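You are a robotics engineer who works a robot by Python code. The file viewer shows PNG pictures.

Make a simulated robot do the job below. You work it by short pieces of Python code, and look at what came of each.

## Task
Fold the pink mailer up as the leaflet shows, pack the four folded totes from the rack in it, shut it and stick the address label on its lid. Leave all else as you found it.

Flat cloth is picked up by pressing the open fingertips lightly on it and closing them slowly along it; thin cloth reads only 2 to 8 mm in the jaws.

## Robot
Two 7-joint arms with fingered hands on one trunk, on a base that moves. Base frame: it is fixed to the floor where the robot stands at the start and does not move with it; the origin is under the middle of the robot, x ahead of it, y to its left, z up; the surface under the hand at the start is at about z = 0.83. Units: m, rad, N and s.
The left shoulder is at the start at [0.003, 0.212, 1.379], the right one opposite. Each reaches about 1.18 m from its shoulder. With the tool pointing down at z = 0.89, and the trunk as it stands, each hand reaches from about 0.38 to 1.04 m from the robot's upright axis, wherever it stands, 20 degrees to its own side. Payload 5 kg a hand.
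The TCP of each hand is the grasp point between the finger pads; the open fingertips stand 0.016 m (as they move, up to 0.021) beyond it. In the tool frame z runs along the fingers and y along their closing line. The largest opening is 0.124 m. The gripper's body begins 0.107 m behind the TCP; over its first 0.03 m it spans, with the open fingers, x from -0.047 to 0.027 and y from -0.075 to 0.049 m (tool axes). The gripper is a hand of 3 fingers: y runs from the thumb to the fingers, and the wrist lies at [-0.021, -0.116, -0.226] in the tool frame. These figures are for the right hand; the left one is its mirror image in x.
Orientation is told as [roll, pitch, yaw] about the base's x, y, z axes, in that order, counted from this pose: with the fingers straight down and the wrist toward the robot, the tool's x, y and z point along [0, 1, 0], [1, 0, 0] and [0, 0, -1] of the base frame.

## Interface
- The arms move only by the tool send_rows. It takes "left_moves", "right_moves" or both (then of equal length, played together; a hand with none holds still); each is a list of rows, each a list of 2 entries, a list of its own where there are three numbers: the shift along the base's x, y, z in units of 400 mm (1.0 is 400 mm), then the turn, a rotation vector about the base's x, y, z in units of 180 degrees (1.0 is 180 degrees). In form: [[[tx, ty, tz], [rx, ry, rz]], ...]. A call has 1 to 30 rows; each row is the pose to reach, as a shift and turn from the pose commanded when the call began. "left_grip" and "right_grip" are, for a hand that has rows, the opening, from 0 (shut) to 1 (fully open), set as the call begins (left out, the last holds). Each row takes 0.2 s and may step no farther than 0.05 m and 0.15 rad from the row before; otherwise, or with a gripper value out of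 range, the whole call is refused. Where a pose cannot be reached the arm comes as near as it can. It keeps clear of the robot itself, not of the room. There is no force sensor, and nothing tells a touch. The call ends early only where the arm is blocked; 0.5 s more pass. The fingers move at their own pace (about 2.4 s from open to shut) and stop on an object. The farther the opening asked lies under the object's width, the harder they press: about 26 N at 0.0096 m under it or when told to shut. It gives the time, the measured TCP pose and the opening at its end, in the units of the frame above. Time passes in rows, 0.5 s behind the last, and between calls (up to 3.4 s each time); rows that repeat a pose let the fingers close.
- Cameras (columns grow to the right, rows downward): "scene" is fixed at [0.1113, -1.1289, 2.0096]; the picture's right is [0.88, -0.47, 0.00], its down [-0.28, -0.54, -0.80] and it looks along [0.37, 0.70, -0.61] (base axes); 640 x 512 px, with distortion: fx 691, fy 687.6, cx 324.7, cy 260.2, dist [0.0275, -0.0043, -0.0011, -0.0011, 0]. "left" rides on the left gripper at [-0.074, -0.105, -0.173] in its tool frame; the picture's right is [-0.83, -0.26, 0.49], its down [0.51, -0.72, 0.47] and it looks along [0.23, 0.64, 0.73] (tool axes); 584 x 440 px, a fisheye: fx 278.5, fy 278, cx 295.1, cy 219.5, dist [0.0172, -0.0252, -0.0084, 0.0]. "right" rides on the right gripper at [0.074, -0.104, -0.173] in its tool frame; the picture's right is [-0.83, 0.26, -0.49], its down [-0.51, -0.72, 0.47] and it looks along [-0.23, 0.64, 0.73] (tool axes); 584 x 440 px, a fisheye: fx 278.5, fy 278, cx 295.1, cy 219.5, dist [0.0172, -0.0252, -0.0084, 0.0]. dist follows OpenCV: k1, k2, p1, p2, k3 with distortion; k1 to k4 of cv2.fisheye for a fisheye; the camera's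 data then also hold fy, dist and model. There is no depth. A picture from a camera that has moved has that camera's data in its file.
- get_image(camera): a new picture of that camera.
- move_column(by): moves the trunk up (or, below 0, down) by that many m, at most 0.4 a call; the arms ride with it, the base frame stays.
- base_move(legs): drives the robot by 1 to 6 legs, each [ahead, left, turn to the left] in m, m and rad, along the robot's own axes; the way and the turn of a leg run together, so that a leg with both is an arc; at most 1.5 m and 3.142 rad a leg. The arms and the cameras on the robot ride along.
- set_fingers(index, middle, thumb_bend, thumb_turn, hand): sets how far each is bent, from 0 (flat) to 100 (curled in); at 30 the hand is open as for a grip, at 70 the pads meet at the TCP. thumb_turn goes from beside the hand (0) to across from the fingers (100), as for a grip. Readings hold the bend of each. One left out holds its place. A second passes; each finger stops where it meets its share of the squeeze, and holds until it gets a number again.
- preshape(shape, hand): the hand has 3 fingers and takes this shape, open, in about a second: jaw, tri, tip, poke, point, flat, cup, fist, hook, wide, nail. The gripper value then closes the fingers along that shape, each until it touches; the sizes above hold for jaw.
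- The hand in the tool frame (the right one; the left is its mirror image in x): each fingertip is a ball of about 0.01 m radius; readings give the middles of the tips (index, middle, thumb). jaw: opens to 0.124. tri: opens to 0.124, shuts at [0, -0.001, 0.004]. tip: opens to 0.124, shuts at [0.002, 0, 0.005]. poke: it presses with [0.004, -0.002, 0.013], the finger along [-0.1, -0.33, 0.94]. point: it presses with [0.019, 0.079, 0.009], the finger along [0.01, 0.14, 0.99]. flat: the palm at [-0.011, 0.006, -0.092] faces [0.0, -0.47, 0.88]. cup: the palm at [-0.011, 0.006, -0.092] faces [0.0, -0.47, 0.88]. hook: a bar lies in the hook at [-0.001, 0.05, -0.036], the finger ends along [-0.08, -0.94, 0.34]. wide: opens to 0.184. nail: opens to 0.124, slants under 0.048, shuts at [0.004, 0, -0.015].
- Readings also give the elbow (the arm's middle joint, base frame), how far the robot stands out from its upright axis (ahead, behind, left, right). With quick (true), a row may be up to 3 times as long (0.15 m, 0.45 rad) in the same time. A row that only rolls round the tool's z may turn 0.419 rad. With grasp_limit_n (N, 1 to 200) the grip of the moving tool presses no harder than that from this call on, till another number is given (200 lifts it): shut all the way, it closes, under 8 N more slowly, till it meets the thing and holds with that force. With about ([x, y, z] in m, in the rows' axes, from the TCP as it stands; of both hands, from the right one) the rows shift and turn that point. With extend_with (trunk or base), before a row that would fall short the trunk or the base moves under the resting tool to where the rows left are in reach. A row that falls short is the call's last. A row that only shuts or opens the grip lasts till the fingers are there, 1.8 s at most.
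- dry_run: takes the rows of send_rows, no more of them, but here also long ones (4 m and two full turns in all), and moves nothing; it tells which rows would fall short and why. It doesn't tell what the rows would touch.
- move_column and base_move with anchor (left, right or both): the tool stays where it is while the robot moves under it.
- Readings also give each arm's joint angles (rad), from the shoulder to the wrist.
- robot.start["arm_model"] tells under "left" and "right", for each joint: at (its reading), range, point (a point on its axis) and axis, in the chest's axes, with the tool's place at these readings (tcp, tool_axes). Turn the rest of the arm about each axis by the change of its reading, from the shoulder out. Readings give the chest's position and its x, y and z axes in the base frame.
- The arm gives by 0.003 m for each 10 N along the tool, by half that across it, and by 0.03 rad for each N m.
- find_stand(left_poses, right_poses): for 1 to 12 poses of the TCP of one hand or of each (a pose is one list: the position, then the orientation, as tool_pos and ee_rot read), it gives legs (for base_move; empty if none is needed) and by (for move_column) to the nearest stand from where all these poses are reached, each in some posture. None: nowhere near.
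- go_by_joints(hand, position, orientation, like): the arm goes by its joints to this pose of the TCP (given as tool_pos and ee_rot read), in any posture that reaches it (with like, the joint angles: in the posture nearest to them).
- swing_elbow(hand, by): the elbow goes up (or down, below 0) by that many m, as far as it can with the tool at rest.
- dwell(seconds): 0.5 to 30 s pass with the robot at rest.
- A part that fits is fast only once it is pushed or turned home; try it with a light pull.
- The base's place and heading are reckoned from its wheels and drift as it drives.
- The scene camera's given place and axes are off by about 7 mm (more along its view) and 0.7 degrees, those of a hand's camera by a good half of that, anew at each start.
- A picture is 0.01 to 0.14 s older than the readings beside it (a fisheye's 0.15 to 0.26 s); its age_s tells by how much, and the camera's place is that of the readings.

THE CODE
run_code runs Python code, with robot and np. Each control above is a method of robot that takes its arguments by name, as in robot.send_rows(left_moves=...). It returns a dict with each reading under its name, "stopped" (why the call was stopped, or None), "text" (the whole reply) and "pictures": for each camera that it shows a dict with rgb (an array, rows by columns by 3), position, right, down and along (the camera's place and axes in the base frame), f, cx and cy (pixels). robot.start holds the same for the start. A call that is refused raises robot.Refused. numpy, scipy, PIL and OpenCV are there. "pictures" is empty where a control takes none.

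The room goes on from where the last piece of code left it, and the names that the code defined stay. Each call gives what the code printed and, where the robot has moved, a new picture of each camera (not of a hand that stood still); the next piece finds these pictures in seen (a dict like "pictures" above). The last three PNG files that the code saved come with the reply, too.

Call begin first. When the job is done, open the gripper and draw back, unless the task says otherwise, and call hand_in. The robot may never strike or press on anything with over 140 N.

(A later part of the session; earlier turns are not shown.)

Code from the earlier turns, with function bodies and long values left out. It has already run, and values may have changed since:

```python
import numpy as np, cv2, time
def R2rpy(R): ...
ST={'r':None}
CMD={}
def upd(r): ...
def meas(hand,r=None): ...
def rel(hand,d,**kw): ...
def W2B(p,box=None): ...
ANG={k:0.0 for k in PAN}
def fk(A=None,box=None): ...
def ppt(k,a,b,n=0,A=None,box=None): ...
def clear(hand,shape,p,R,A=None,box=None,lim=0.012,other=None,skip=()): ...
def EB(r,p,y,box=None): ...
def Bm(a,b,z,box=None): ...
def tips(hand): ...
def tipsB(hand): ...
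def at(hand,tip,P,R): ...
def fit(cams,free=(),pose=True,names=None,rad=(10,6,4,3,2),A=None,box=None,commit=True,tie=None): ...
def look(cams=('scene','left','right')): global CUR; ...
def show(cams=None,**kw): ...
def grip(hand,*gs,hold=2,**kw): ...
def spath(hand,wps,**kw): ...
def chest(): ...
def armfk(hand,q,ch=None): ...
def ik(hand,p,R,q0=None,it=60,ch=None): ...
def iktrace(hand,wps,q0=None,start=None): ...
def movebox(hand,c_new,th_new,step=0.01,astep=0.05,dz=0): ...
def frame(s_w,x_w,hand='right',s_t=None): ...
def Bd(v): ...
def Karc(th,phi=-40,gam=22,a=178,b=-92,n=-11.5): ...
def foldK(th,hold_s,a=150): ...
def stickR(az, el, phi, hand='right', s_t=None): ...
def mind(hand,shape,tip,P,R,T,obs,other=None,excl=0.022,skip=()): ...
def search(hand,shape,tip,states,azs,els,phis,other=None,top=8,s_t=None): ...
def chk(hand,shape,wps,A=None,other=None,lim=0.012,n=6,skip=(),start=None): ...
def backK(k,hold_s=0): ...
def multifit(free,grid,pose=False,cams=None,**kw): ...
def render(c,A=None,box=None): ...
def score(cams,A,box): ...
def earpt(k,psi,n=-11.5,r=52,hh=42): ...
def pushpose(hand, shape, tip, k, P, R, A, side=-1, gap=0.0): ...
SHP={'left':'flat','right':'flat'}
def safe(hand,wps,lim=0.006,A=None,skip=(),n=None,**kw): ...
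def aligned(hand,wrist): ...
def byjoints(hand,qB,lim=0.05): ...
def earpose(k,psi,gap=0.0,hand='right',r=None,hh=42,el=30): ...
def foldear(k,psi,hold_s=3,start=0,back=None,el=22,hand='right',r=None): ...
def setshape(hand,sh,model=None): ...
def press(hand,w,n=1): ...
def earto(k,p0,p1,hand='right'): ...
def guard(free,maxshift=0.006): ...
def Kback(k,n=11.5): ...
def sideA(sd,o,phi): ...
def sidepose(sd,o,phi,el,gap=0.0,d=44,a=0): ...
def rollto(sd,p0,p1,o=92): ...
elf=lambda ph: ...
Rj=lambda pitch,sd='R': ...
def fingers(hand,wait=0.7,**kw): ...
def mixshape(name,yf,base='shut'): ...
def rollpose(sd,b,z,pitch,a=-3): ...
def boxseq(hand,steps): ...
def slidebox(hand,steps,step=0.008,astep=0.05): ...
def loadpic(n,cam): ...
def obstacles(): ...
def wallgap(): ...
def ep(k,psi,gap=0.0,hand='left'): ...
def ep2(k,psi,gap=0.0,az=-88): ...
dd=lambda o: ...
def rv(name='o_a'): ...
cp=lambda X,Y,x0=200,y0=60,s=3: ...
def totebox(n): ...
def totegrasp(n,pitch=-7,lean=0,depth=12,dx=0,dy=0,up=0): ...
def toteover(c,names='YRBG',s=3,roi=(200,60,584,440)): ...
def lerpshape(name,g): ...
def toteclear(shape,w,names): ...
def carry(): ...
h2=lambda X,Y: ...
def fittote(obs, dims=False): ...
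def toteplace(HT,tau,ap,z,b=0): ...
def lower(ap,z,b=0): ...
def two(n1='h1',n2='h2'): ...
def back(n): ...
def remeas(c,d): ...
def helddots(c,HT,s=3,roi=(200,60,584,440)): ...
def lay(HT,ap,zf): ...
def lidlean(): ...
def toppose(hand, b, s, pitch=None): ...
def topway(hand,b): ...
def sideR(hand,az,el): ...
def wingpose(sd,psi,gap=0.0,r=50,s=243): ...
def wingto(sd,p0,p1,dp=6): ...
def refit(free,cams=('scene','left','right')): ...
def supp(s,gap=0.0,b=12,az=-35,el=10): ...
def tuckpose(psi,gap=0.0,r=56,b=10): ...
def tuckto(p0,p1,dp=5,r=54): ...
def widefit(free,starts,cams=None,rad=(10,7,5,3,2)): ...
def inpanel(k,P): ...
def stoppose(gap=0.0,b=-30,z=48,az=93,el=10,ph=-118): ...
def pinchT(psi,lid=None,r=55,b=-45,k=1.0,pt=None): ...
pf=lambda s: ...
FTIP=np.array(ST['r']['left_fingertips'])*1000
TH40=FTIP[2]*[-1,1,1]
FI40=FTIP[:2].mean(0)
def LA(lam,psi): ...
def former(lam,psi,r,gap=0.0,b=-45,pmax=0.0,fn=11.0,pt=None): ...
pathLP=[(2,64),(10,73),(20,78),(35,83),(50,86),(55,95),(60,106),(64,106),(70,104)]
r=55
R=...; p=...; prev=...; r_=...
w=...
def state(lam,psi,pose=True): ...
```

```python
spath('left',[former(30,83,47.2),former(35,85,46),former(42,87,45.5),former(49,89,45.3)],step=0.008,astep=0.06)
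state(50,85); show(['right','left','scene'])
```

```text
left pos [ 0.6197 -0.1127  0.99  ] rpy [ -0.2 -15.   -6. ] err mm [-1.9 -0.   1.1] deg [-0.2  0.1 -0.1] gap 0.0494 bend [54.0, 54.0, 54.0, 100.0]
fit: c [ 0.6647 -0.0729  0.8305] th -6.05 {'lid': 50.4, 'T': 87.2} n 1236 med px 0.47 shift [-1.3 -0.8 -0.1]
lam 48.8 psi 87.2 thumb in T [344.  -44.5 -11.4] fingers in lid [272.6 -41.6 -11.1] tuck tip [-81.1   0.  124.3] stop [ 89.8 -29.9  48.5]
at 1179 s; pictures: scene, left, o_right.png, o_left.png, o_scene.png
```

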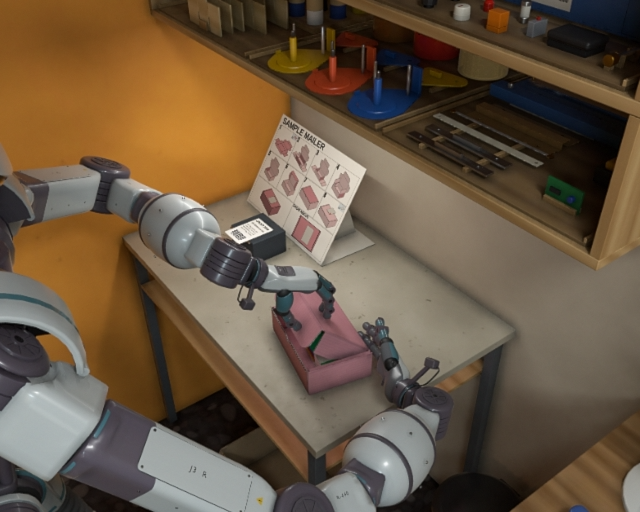

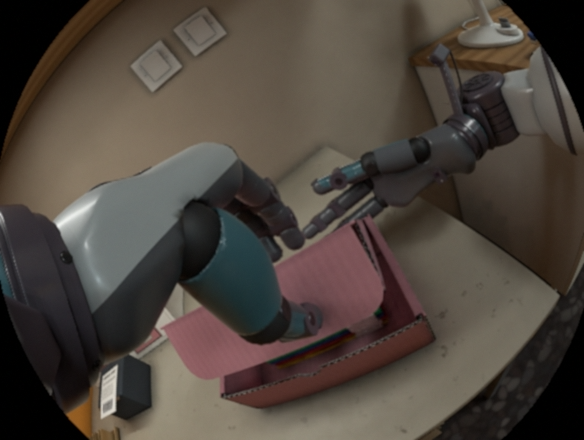

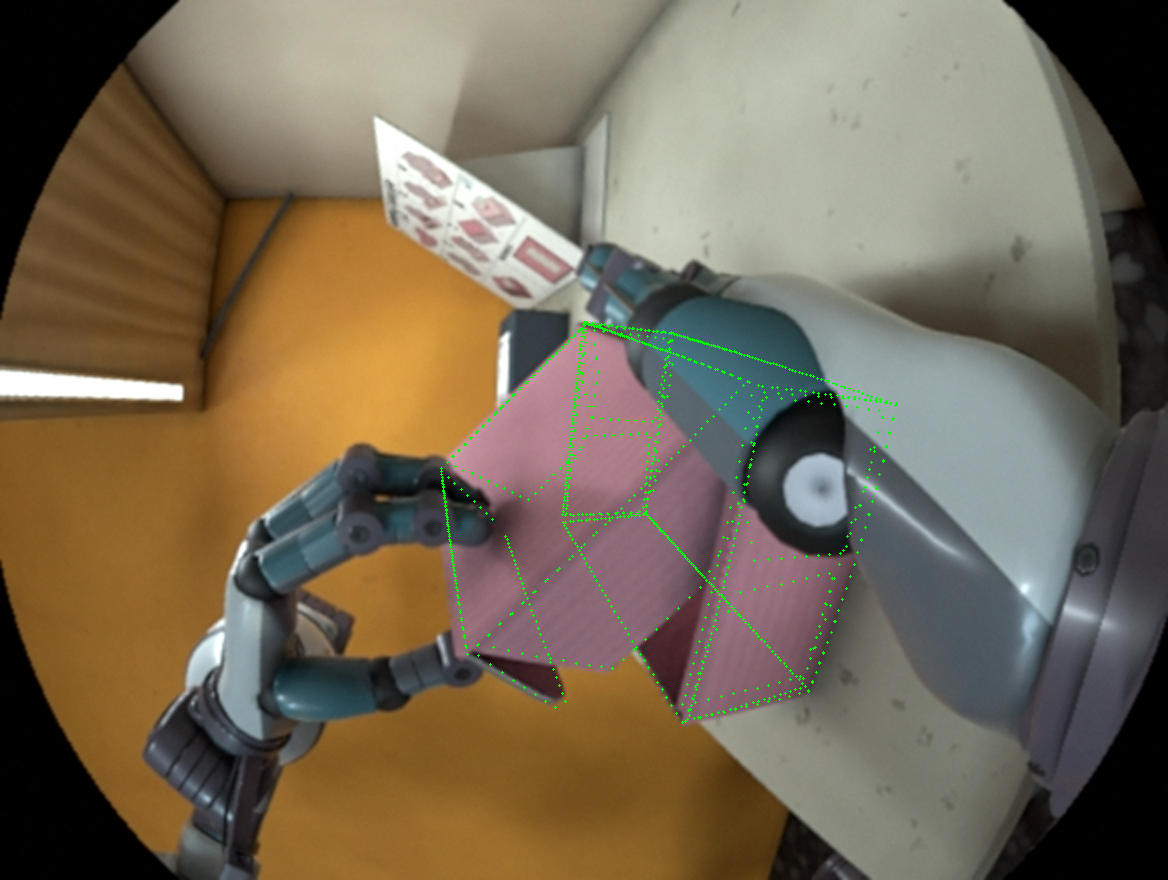

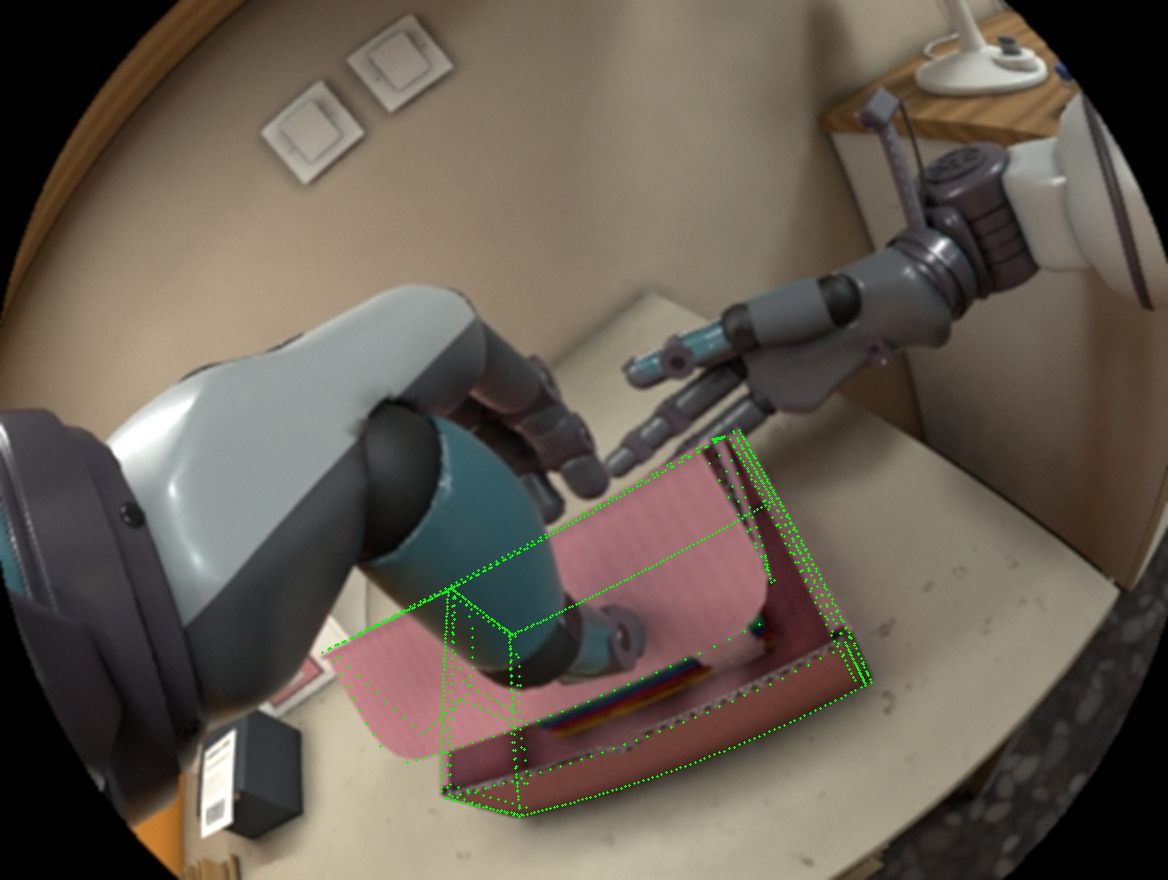

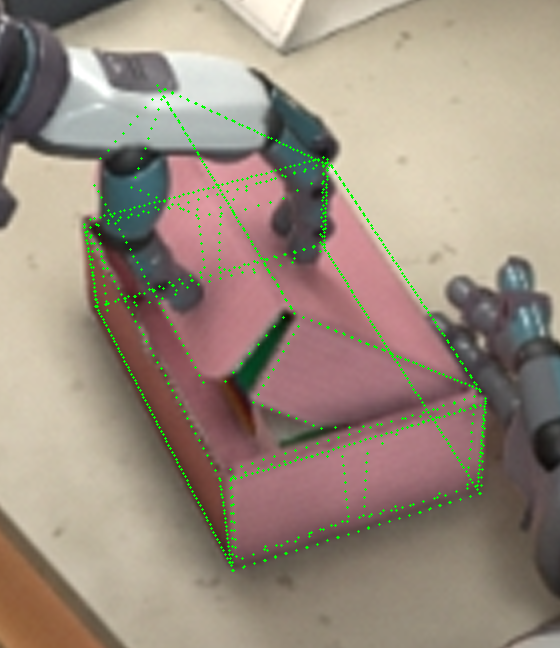

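```python
spath('left',[former(53,96,43.5,fn=12.5),former(56,103,42,fn=13),former(60,109,41,fn=13)],step=0.008,astep=0.06)
state(60,105)
tipT=W2B(ppt('T',367,0,0))*1000; rimF=W2B(ppt('F',-149.5,0,0))*1000; print('rim',rimF.round(1))
c1=dict(CUR); A1=dict(ANG)
show(['right','left','scene'])
```

```text
left pos [ 0.6181 -0.112   0.9613] rpy [  0.1 -24.4  -6. ] err mm [-2.8  1.4  2.2] deg [0.1 0.1 0.1] gap 0.0508 bend [54.0, 54.0, 53.0, 100.0]
fit: c [ 0.6679 -0.0722  0.8305] th -5.68 {'lid': 61.0, 'T': 98.9} n 1236 med px 0.48 shift [3.2 0.7 0.4]
lam 59.3 psi 98.9 thumb in T [345.3 -43.9 -11.5] fingers in lid [261.9 -42.  -10.4] tuck tip [-75.4   0.   87.7] stop [ 88.  -31.6  48.2]
rim [-82.    0.   73.7]
at 1181 s; pictures: scene, left, o_right.png, o_left.png, o_scene.png
```

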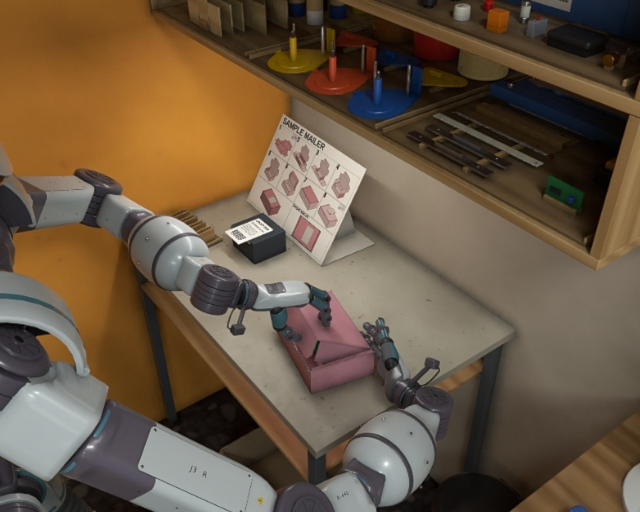

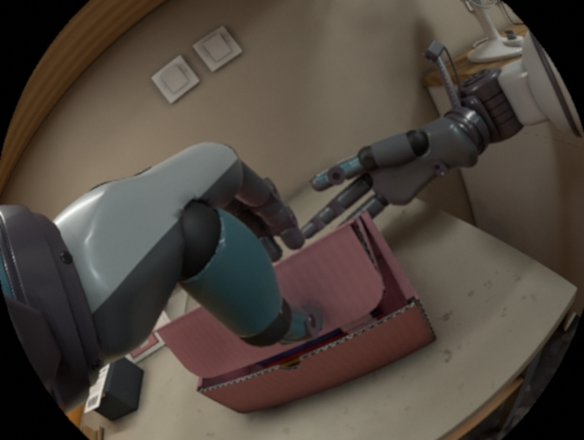

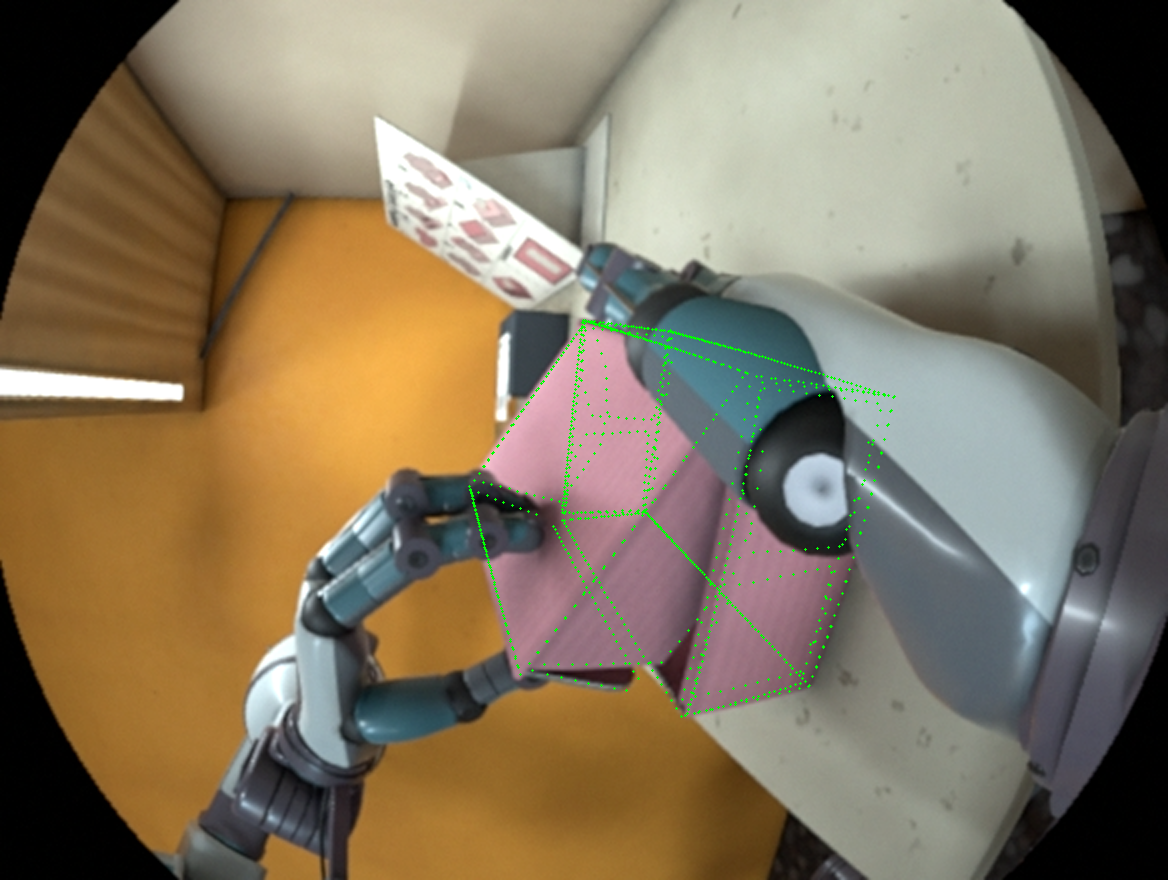

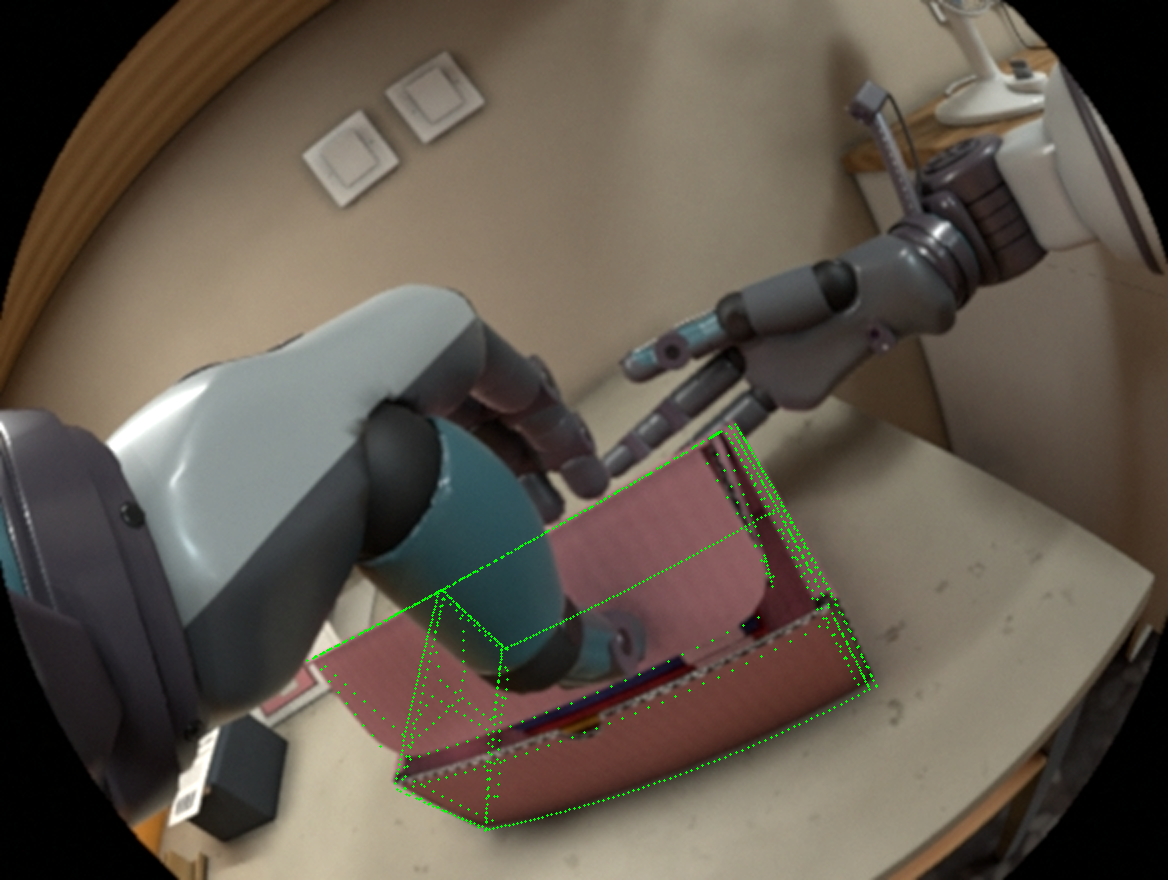

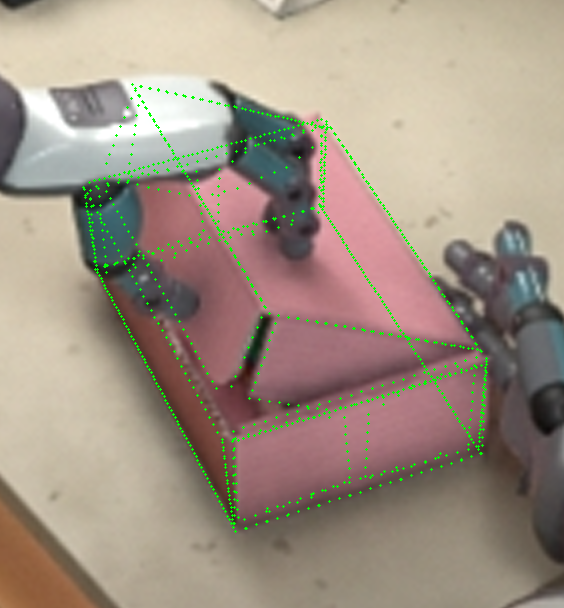

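```python
ANG['F']=88.5
spath('left',[former(60,108,44.8,fn=12.5),former(62,113,44.2,fn=12.5)],step=0.008,astep=0.06)
state(61.5,105)
show(['right','left','scene'])
```

```text
left pos [ 0.6223 -0.1128  0.9529] rpy [  0.1 -29.2  -5.7] err mm [-1.7  0.2  0.6] deg [ 0.1  0.3 -0. ] gap 0.0498 bend [54.0, 54.0, 54.0, 100.0]
fit: c [ 0.669  -0.0745  0.8305] th -6.59 {'lid': 63.4, 'T': 107.9} n 1222 med px 0.50 shift [ 1.1 -2.3 -0.9]
lam 61.7 psi 107.9 thumb in T [345.4 -44.4 -10.6] fingers in lid [256.3 -40.3 -11.4] tuck tip [-65.6  -0.   78.5] stop [ 86.9 -28.4  48.1]
at 1182 s; pictures: scene, left, o_right.png, o_left.png, o_scene.png
```

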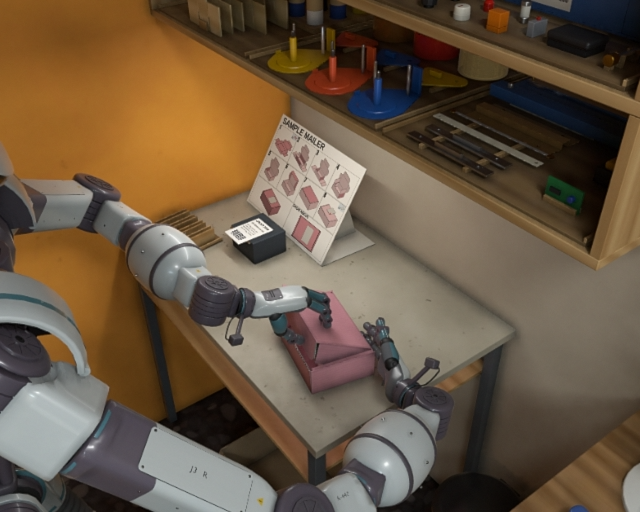

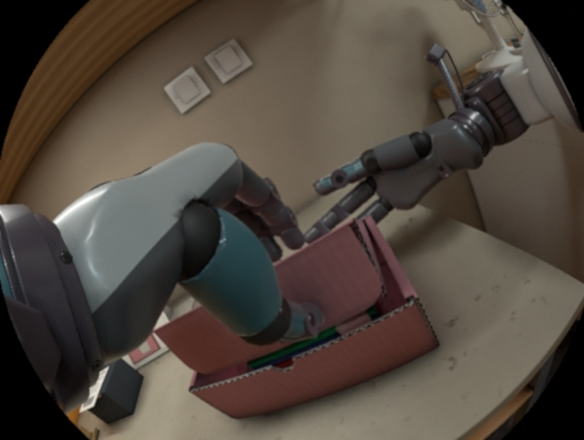

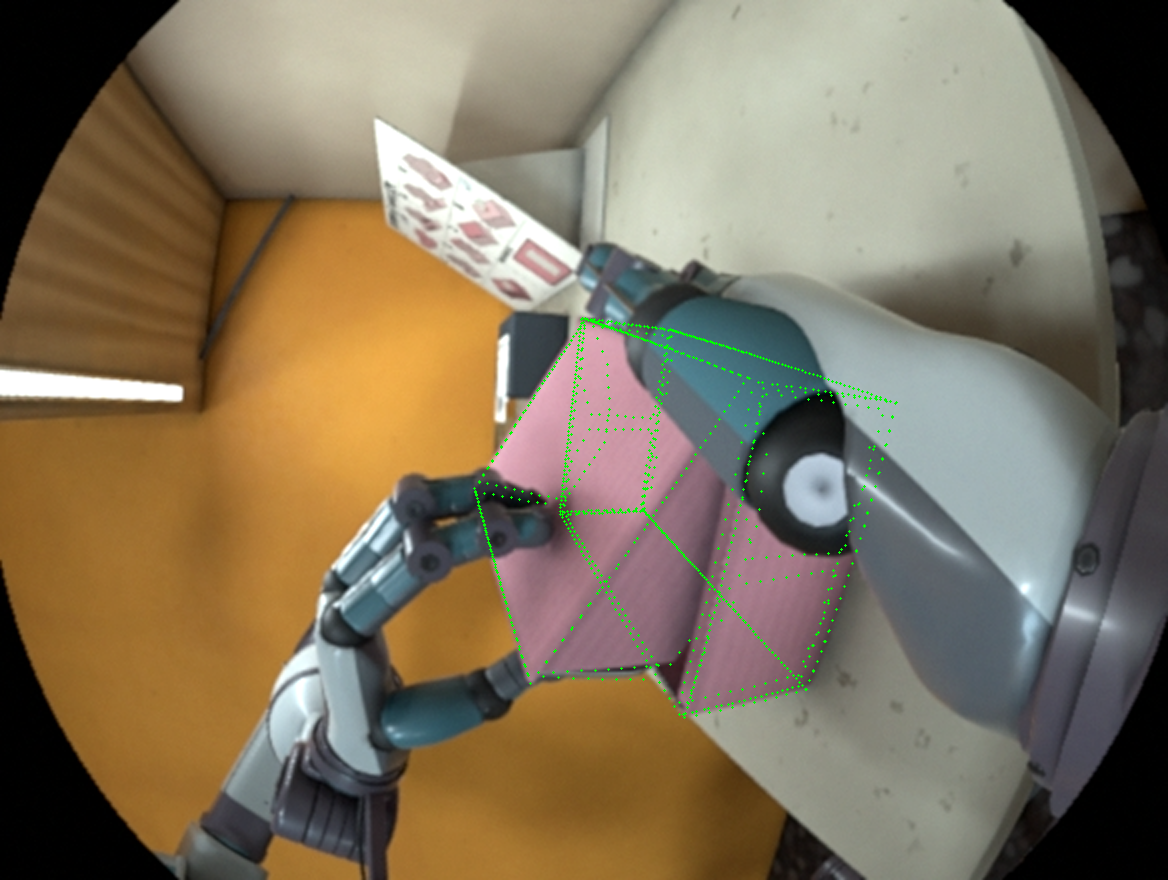

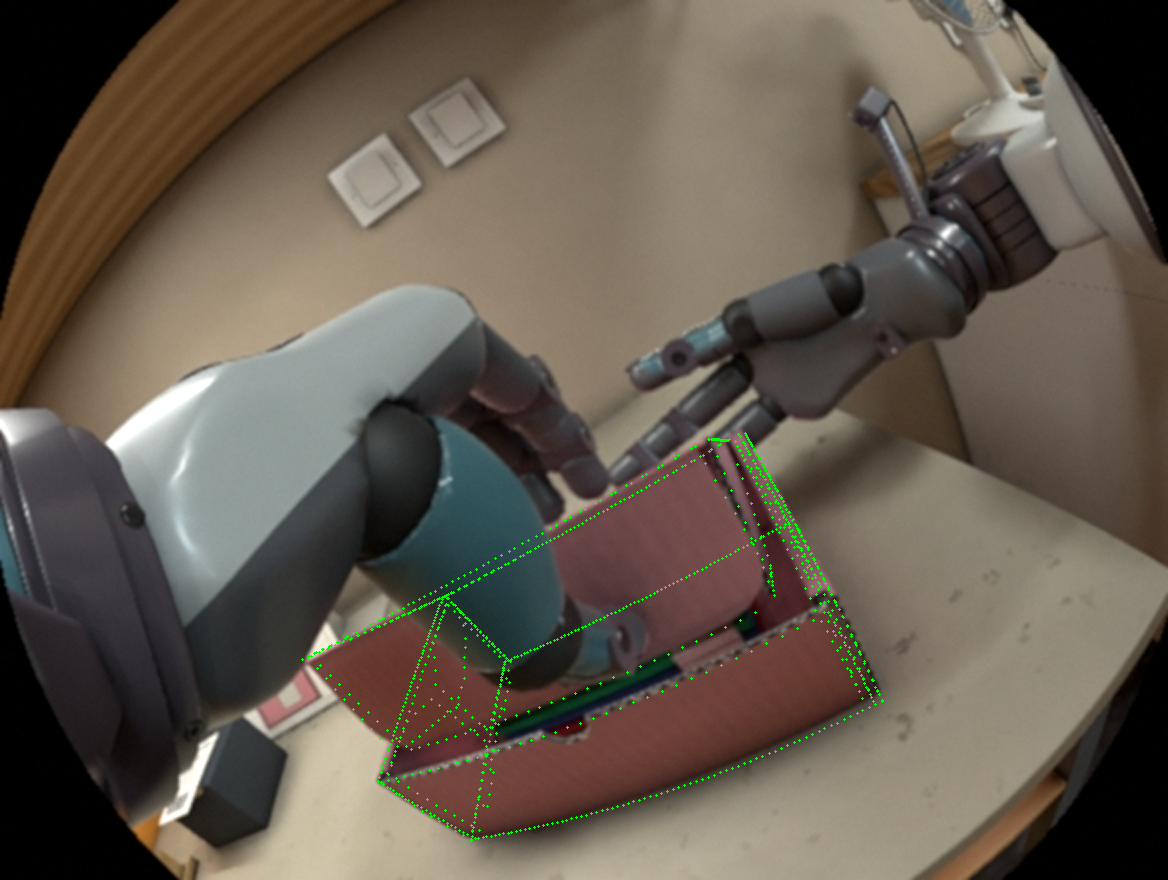

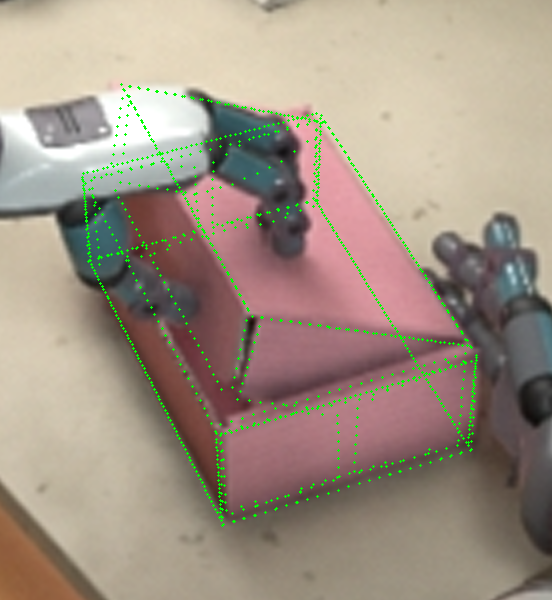

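```python
w=[former(65,110,44.8,fn=11.5),former(68.5,107,45,fn=11)]
p,R=w[-1]; pt0=np.degrees(R2rpy(R))[1]; Pf=p+R@FI40/1000
A68=LA(68.5,105); Rl,tl=fk(A68)['lid']; s0=((Pf-tl)@Rl*1000)
print('pitch',pt0,s0)
def presser(lam,s,pt=0,b=None,n=-10.5):
    P=ppt('lid',s,s0[1] if b is None else b,n,LA(lam,90)); R=EB(0,pt,0); return (P-R@FI40/1000,R)
w+=[presser(68.5+0.06*(pt-pt0),s0[0]-np.radians(pt-pt0)*10,pt) for pt in np.linspace(pt0,-4,5)[1:]]
for q in w: print((W2B(q[0]+q[1]@(TH40*[-1,1,1])/1000)*1000).round(0),(W2B(q[0]+q[1]@FI40/1000)*1000).round(0))
spath('left',w,step=0.008,astep=0.14)
state(70,99)
show(['right','left','scene'])
```

```text
pitch -35.99999999999998 [258.50208997 -42.25       -11.21948086]
[-72. -45.  94.] [-13. -42. 129.]
[-75. -45.  85.] [-19. -42. 124.]
[-79. -45.  91.] [-18. -42. 122.]
[-82. -45.  99.] [-17. -42. 121.]
[-84. -45. 107.] [-16. -42. 120.]
[-84. -45. 115.] [-15. -42. 118.]
left pos [ 0.6155 -0.1148  0.9516] rpy [ 0.2 -4.  -6.5] err mm [ 0.7 -1.3  0. ] deg [ 0.2 -0.   0.1] gap 0.0495 bend [54.0, 54.0, 54.0, 100.0]
fit: c [ 0.6661 -0.0728  0.8305] th -6.65 {'lid': 72.3, 'T': 100.7} n 1269 med px 0.49 shift [-2.9  1.8 -0.1]
lam 70.6 psi 100.7 thumb in T [310.8 -47.8 -15.3] fingers in lid [249.  -44.6 -11.9] tuck tip [-73.1   0.   57. ] stop [ 87.1 -29.5  48.5]
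at 1184 s; pictures: scene, left, o_right.png, o_left.png, o_scene.png
```

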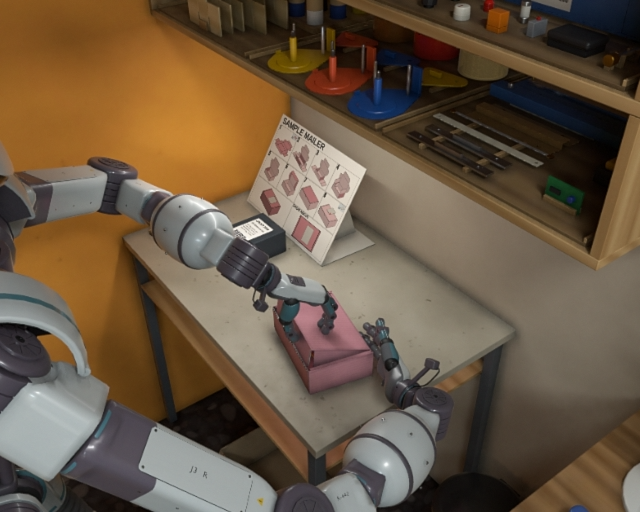

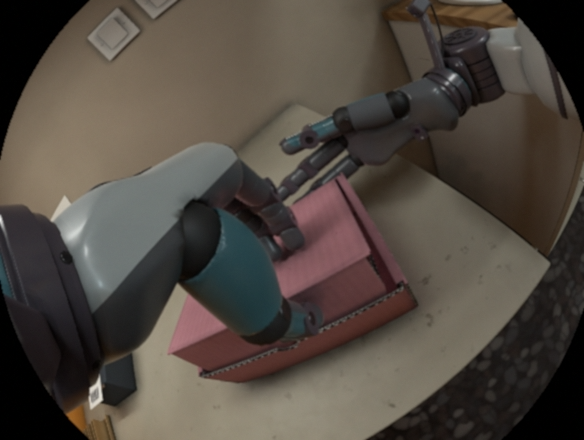

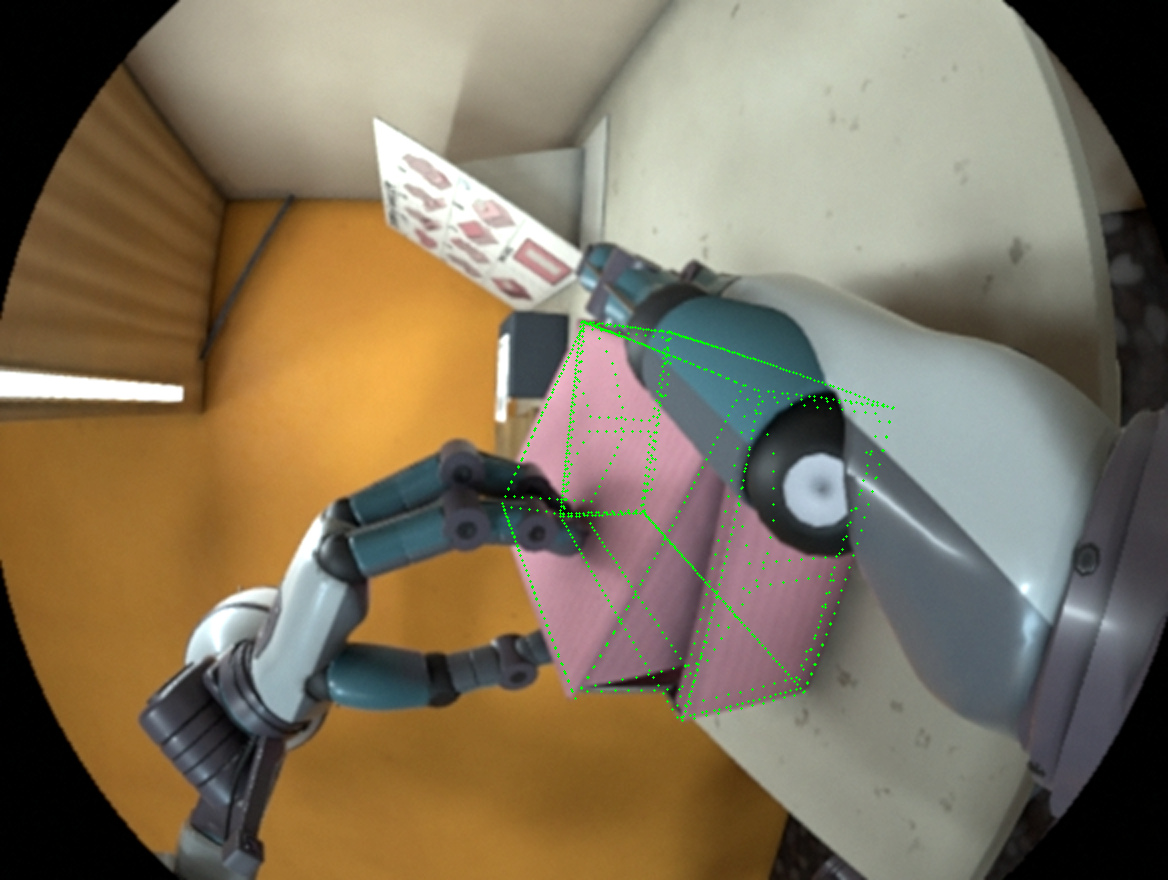

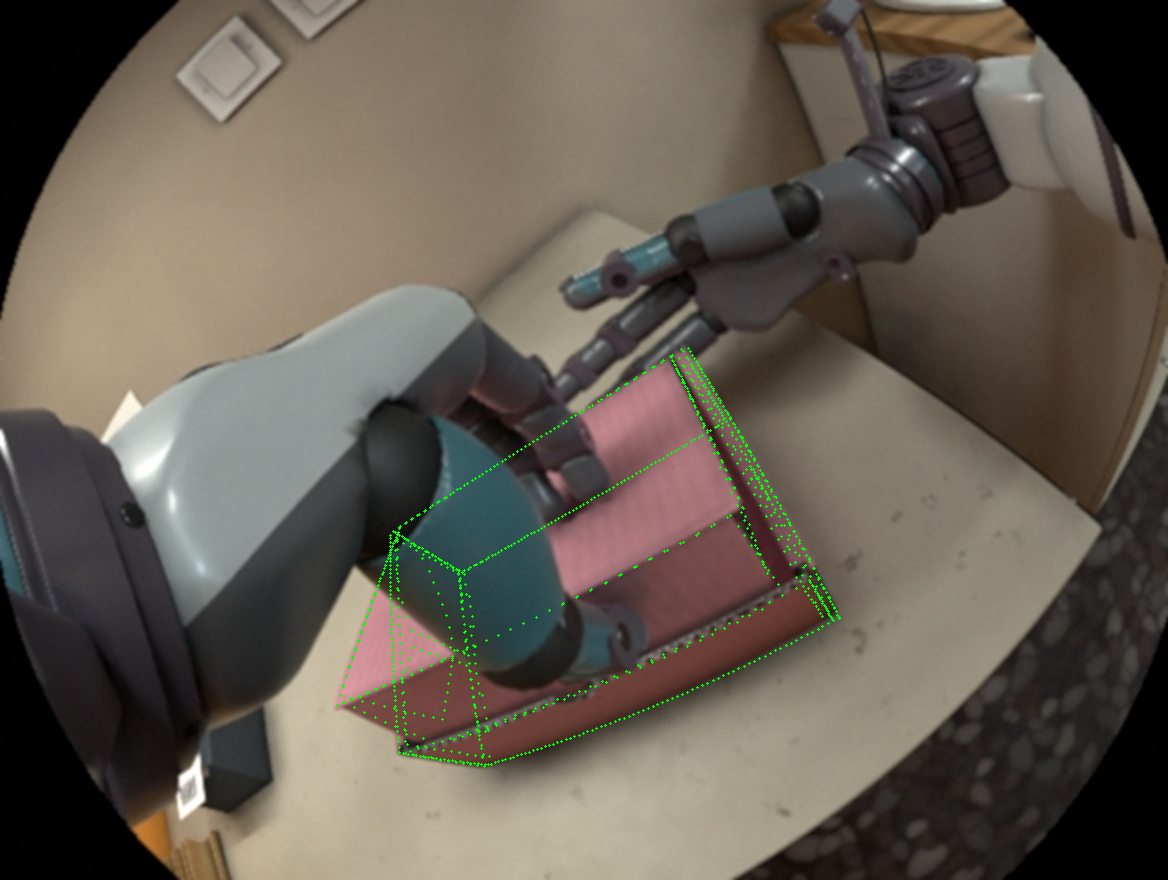

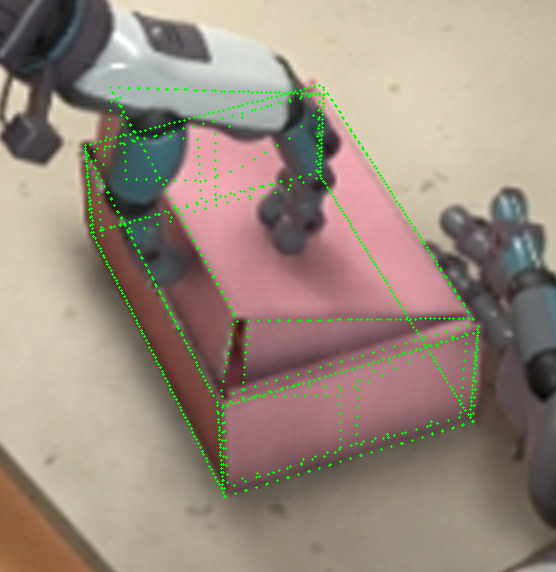

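```python
s0[1]=-44
w=[presser(l,249+ (l-70.6)*0.12,pt) for l,pt in ((74,-3),(78,-1),(82,1),(86,3),(89,4),(90.5,4))]
spath('left',w,step=0.008,astep=0.1)
state(90,88)
show(['right','left','scene'])
```

```text
left pos [ 0.6054 -0.1138  0.9231] rpy [-0.1  3.8 -6.5] err mm [ 1.1 -1.3  1.7] deg [-0.1 -0.2  0.2] gap 0.0495 bend [54.0, 54.0, 54.0, 100.0]
fit: c [ 0.6634 -0.0731  0.8305] th -5.98 {'lid': 91.4, 'T': 102.6} n 1272 med px 0.48 shift [-2.7 -0.3  0.7]
lam 89.8 psi 102.6 thumb in T [279.7 -46.4 -13. ] fingers in lid [247.4 -43.8 -10.8] tuck tip [-56.9   0.    8.6] stop [ 90.2 -30.   46.1]
at 1186 s; pictures: scene, left, o_right.png, o_left.png, o_scene.png
```

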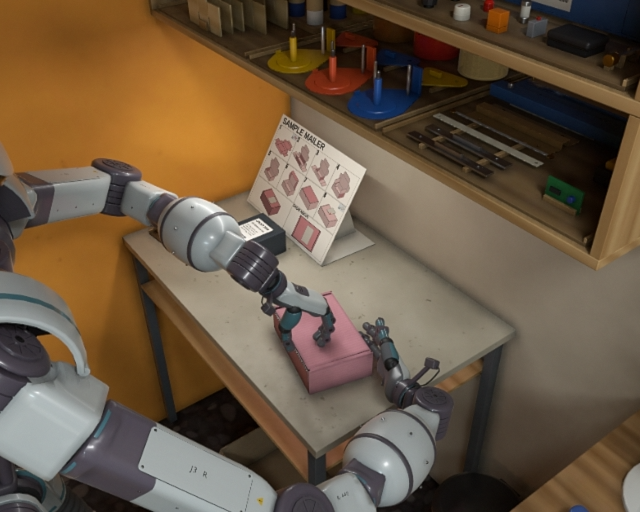

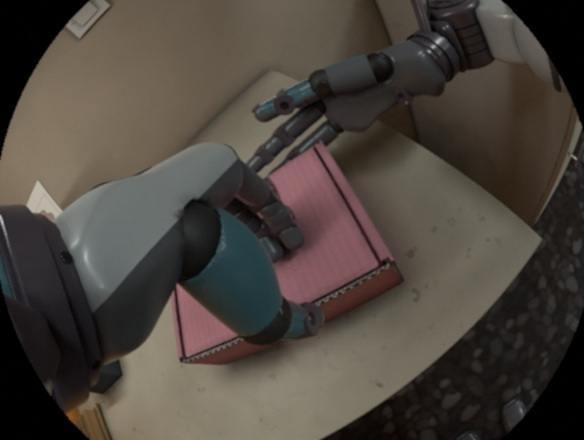

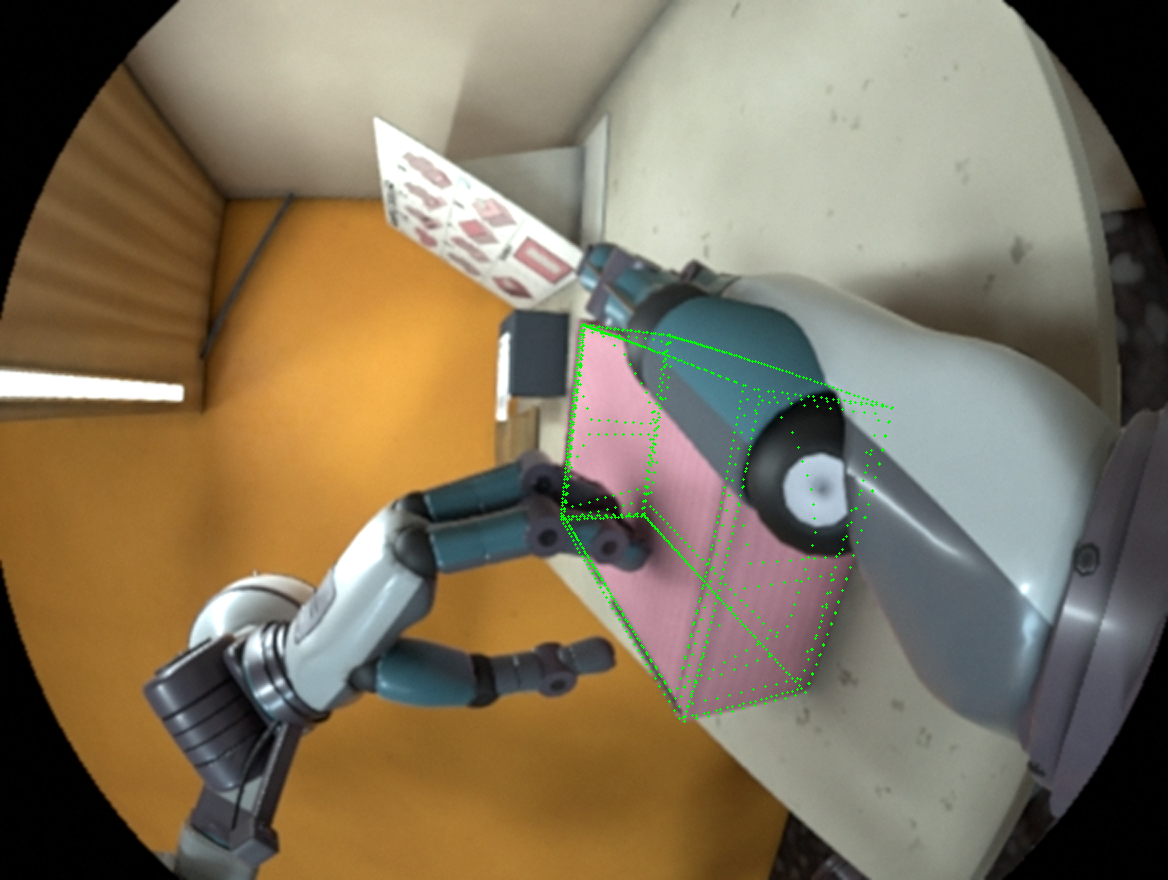

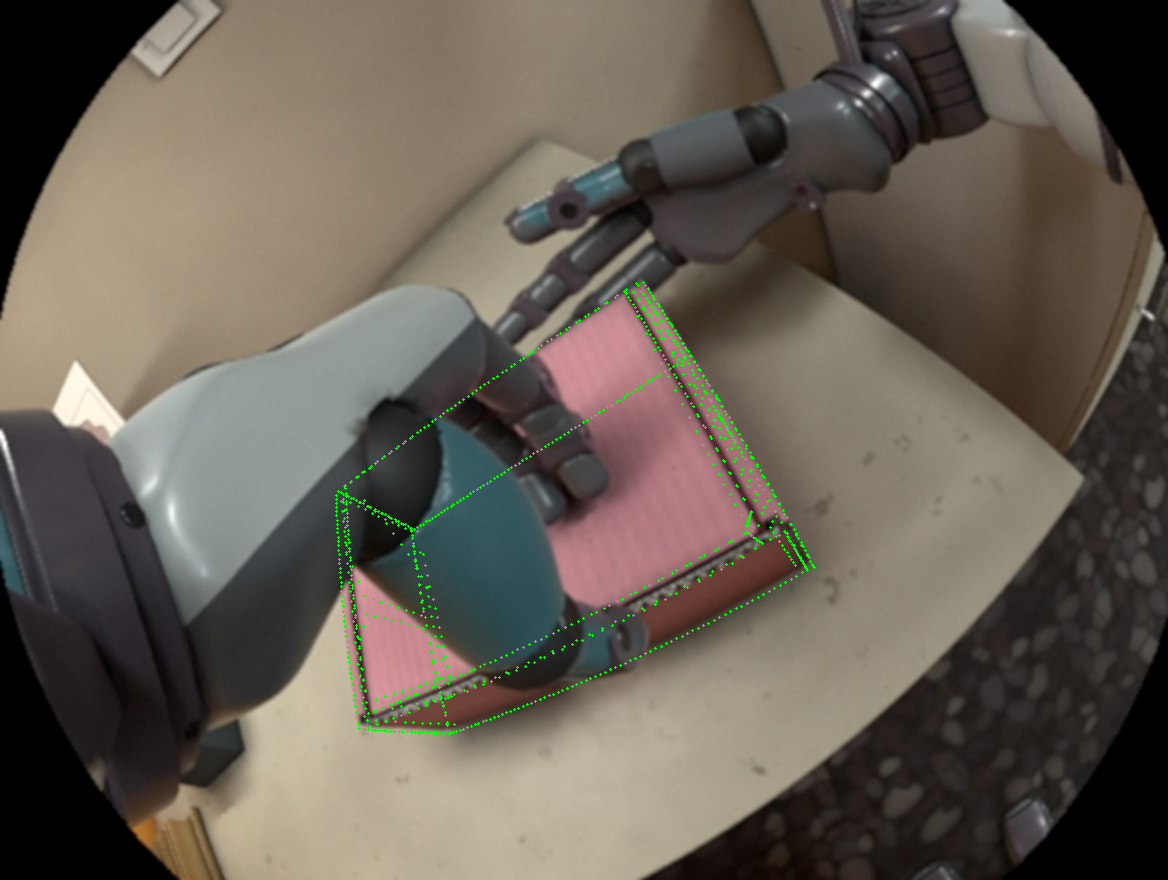

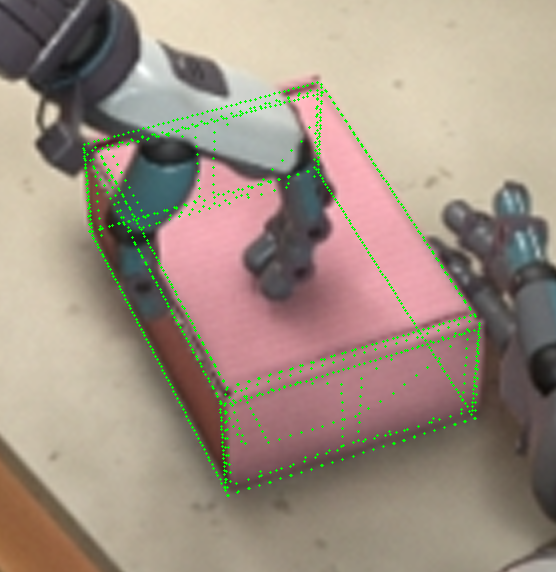

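```python
ANG['T']=90
rel('left',[0,0,-0.003],step=0.003)
print(tipsB('left'))
upd(robot.dwell(seconds=28))
print(tipsB('left'))
rel('left',[0,0,0.012],step=0.002)
rel('left',[0,0,0.02],step=0.005)
print(tipsB('left'))
look(); 
NM=['F','K','lid','oL','oR','sL','sR','wL','wR','T']
fit(list(CUR.values()),['lid'],rad=(14,9,6,4,3,2),names=NM)
show(['right','left','scene'],names=['lid','F','oR'])
```

```text
left pos [ 0.6056 -0.1132  0.9211] rpy [-0.1  3.5 -6.4] err mm [ 1.3 -0.7  2.7] deg [-0.2 -0.5  0.3] gap 0.0491 bend [54.0, 54.0, 54.0, 100.0]
[[-19.6 -54.2  84. ]
 [-20.1 -30.8  83.4]
 [-88.1 -45.8  88.9]]
[[-20.  -53.9  83. ]
 [-20.1 -30.9  83.9]
 [-88.2 -45.9  89.3]]
left pos [ 0.6036 -0.1127  0.9302] rpy [ 0.   3.7 -6.4] err mm [-0.7 -0.2 -0.2] deg [-0.  -0.3  0.2] gap 0.0489 bend [54.0, 54.0, 54.0, 100.0]
left pos [ 0.6058 -0.1118  0.9518] rpy [ 0.   3.8 -6.4] err mm [1.5 0.7 1.4] deg [-0.  -0.2  0.2] gap 0.0489 bend [54.0, 54.0, 54.0, 100.0]
[[-19.4 -52.9 114.4]
 [-20.  -29.4 114. ]
 [-88.1 -44.4 119.8]]
fit: c [ 0.6645 -0.0738  0.8305] th -6.17 {'lid': 91.4} n 1261 med px 0.46 shift [ 1.2 -0.8 -0.2]
at 1217 s; pictures: scene, left, o_right.png, o_left.png, o_scene.png
```

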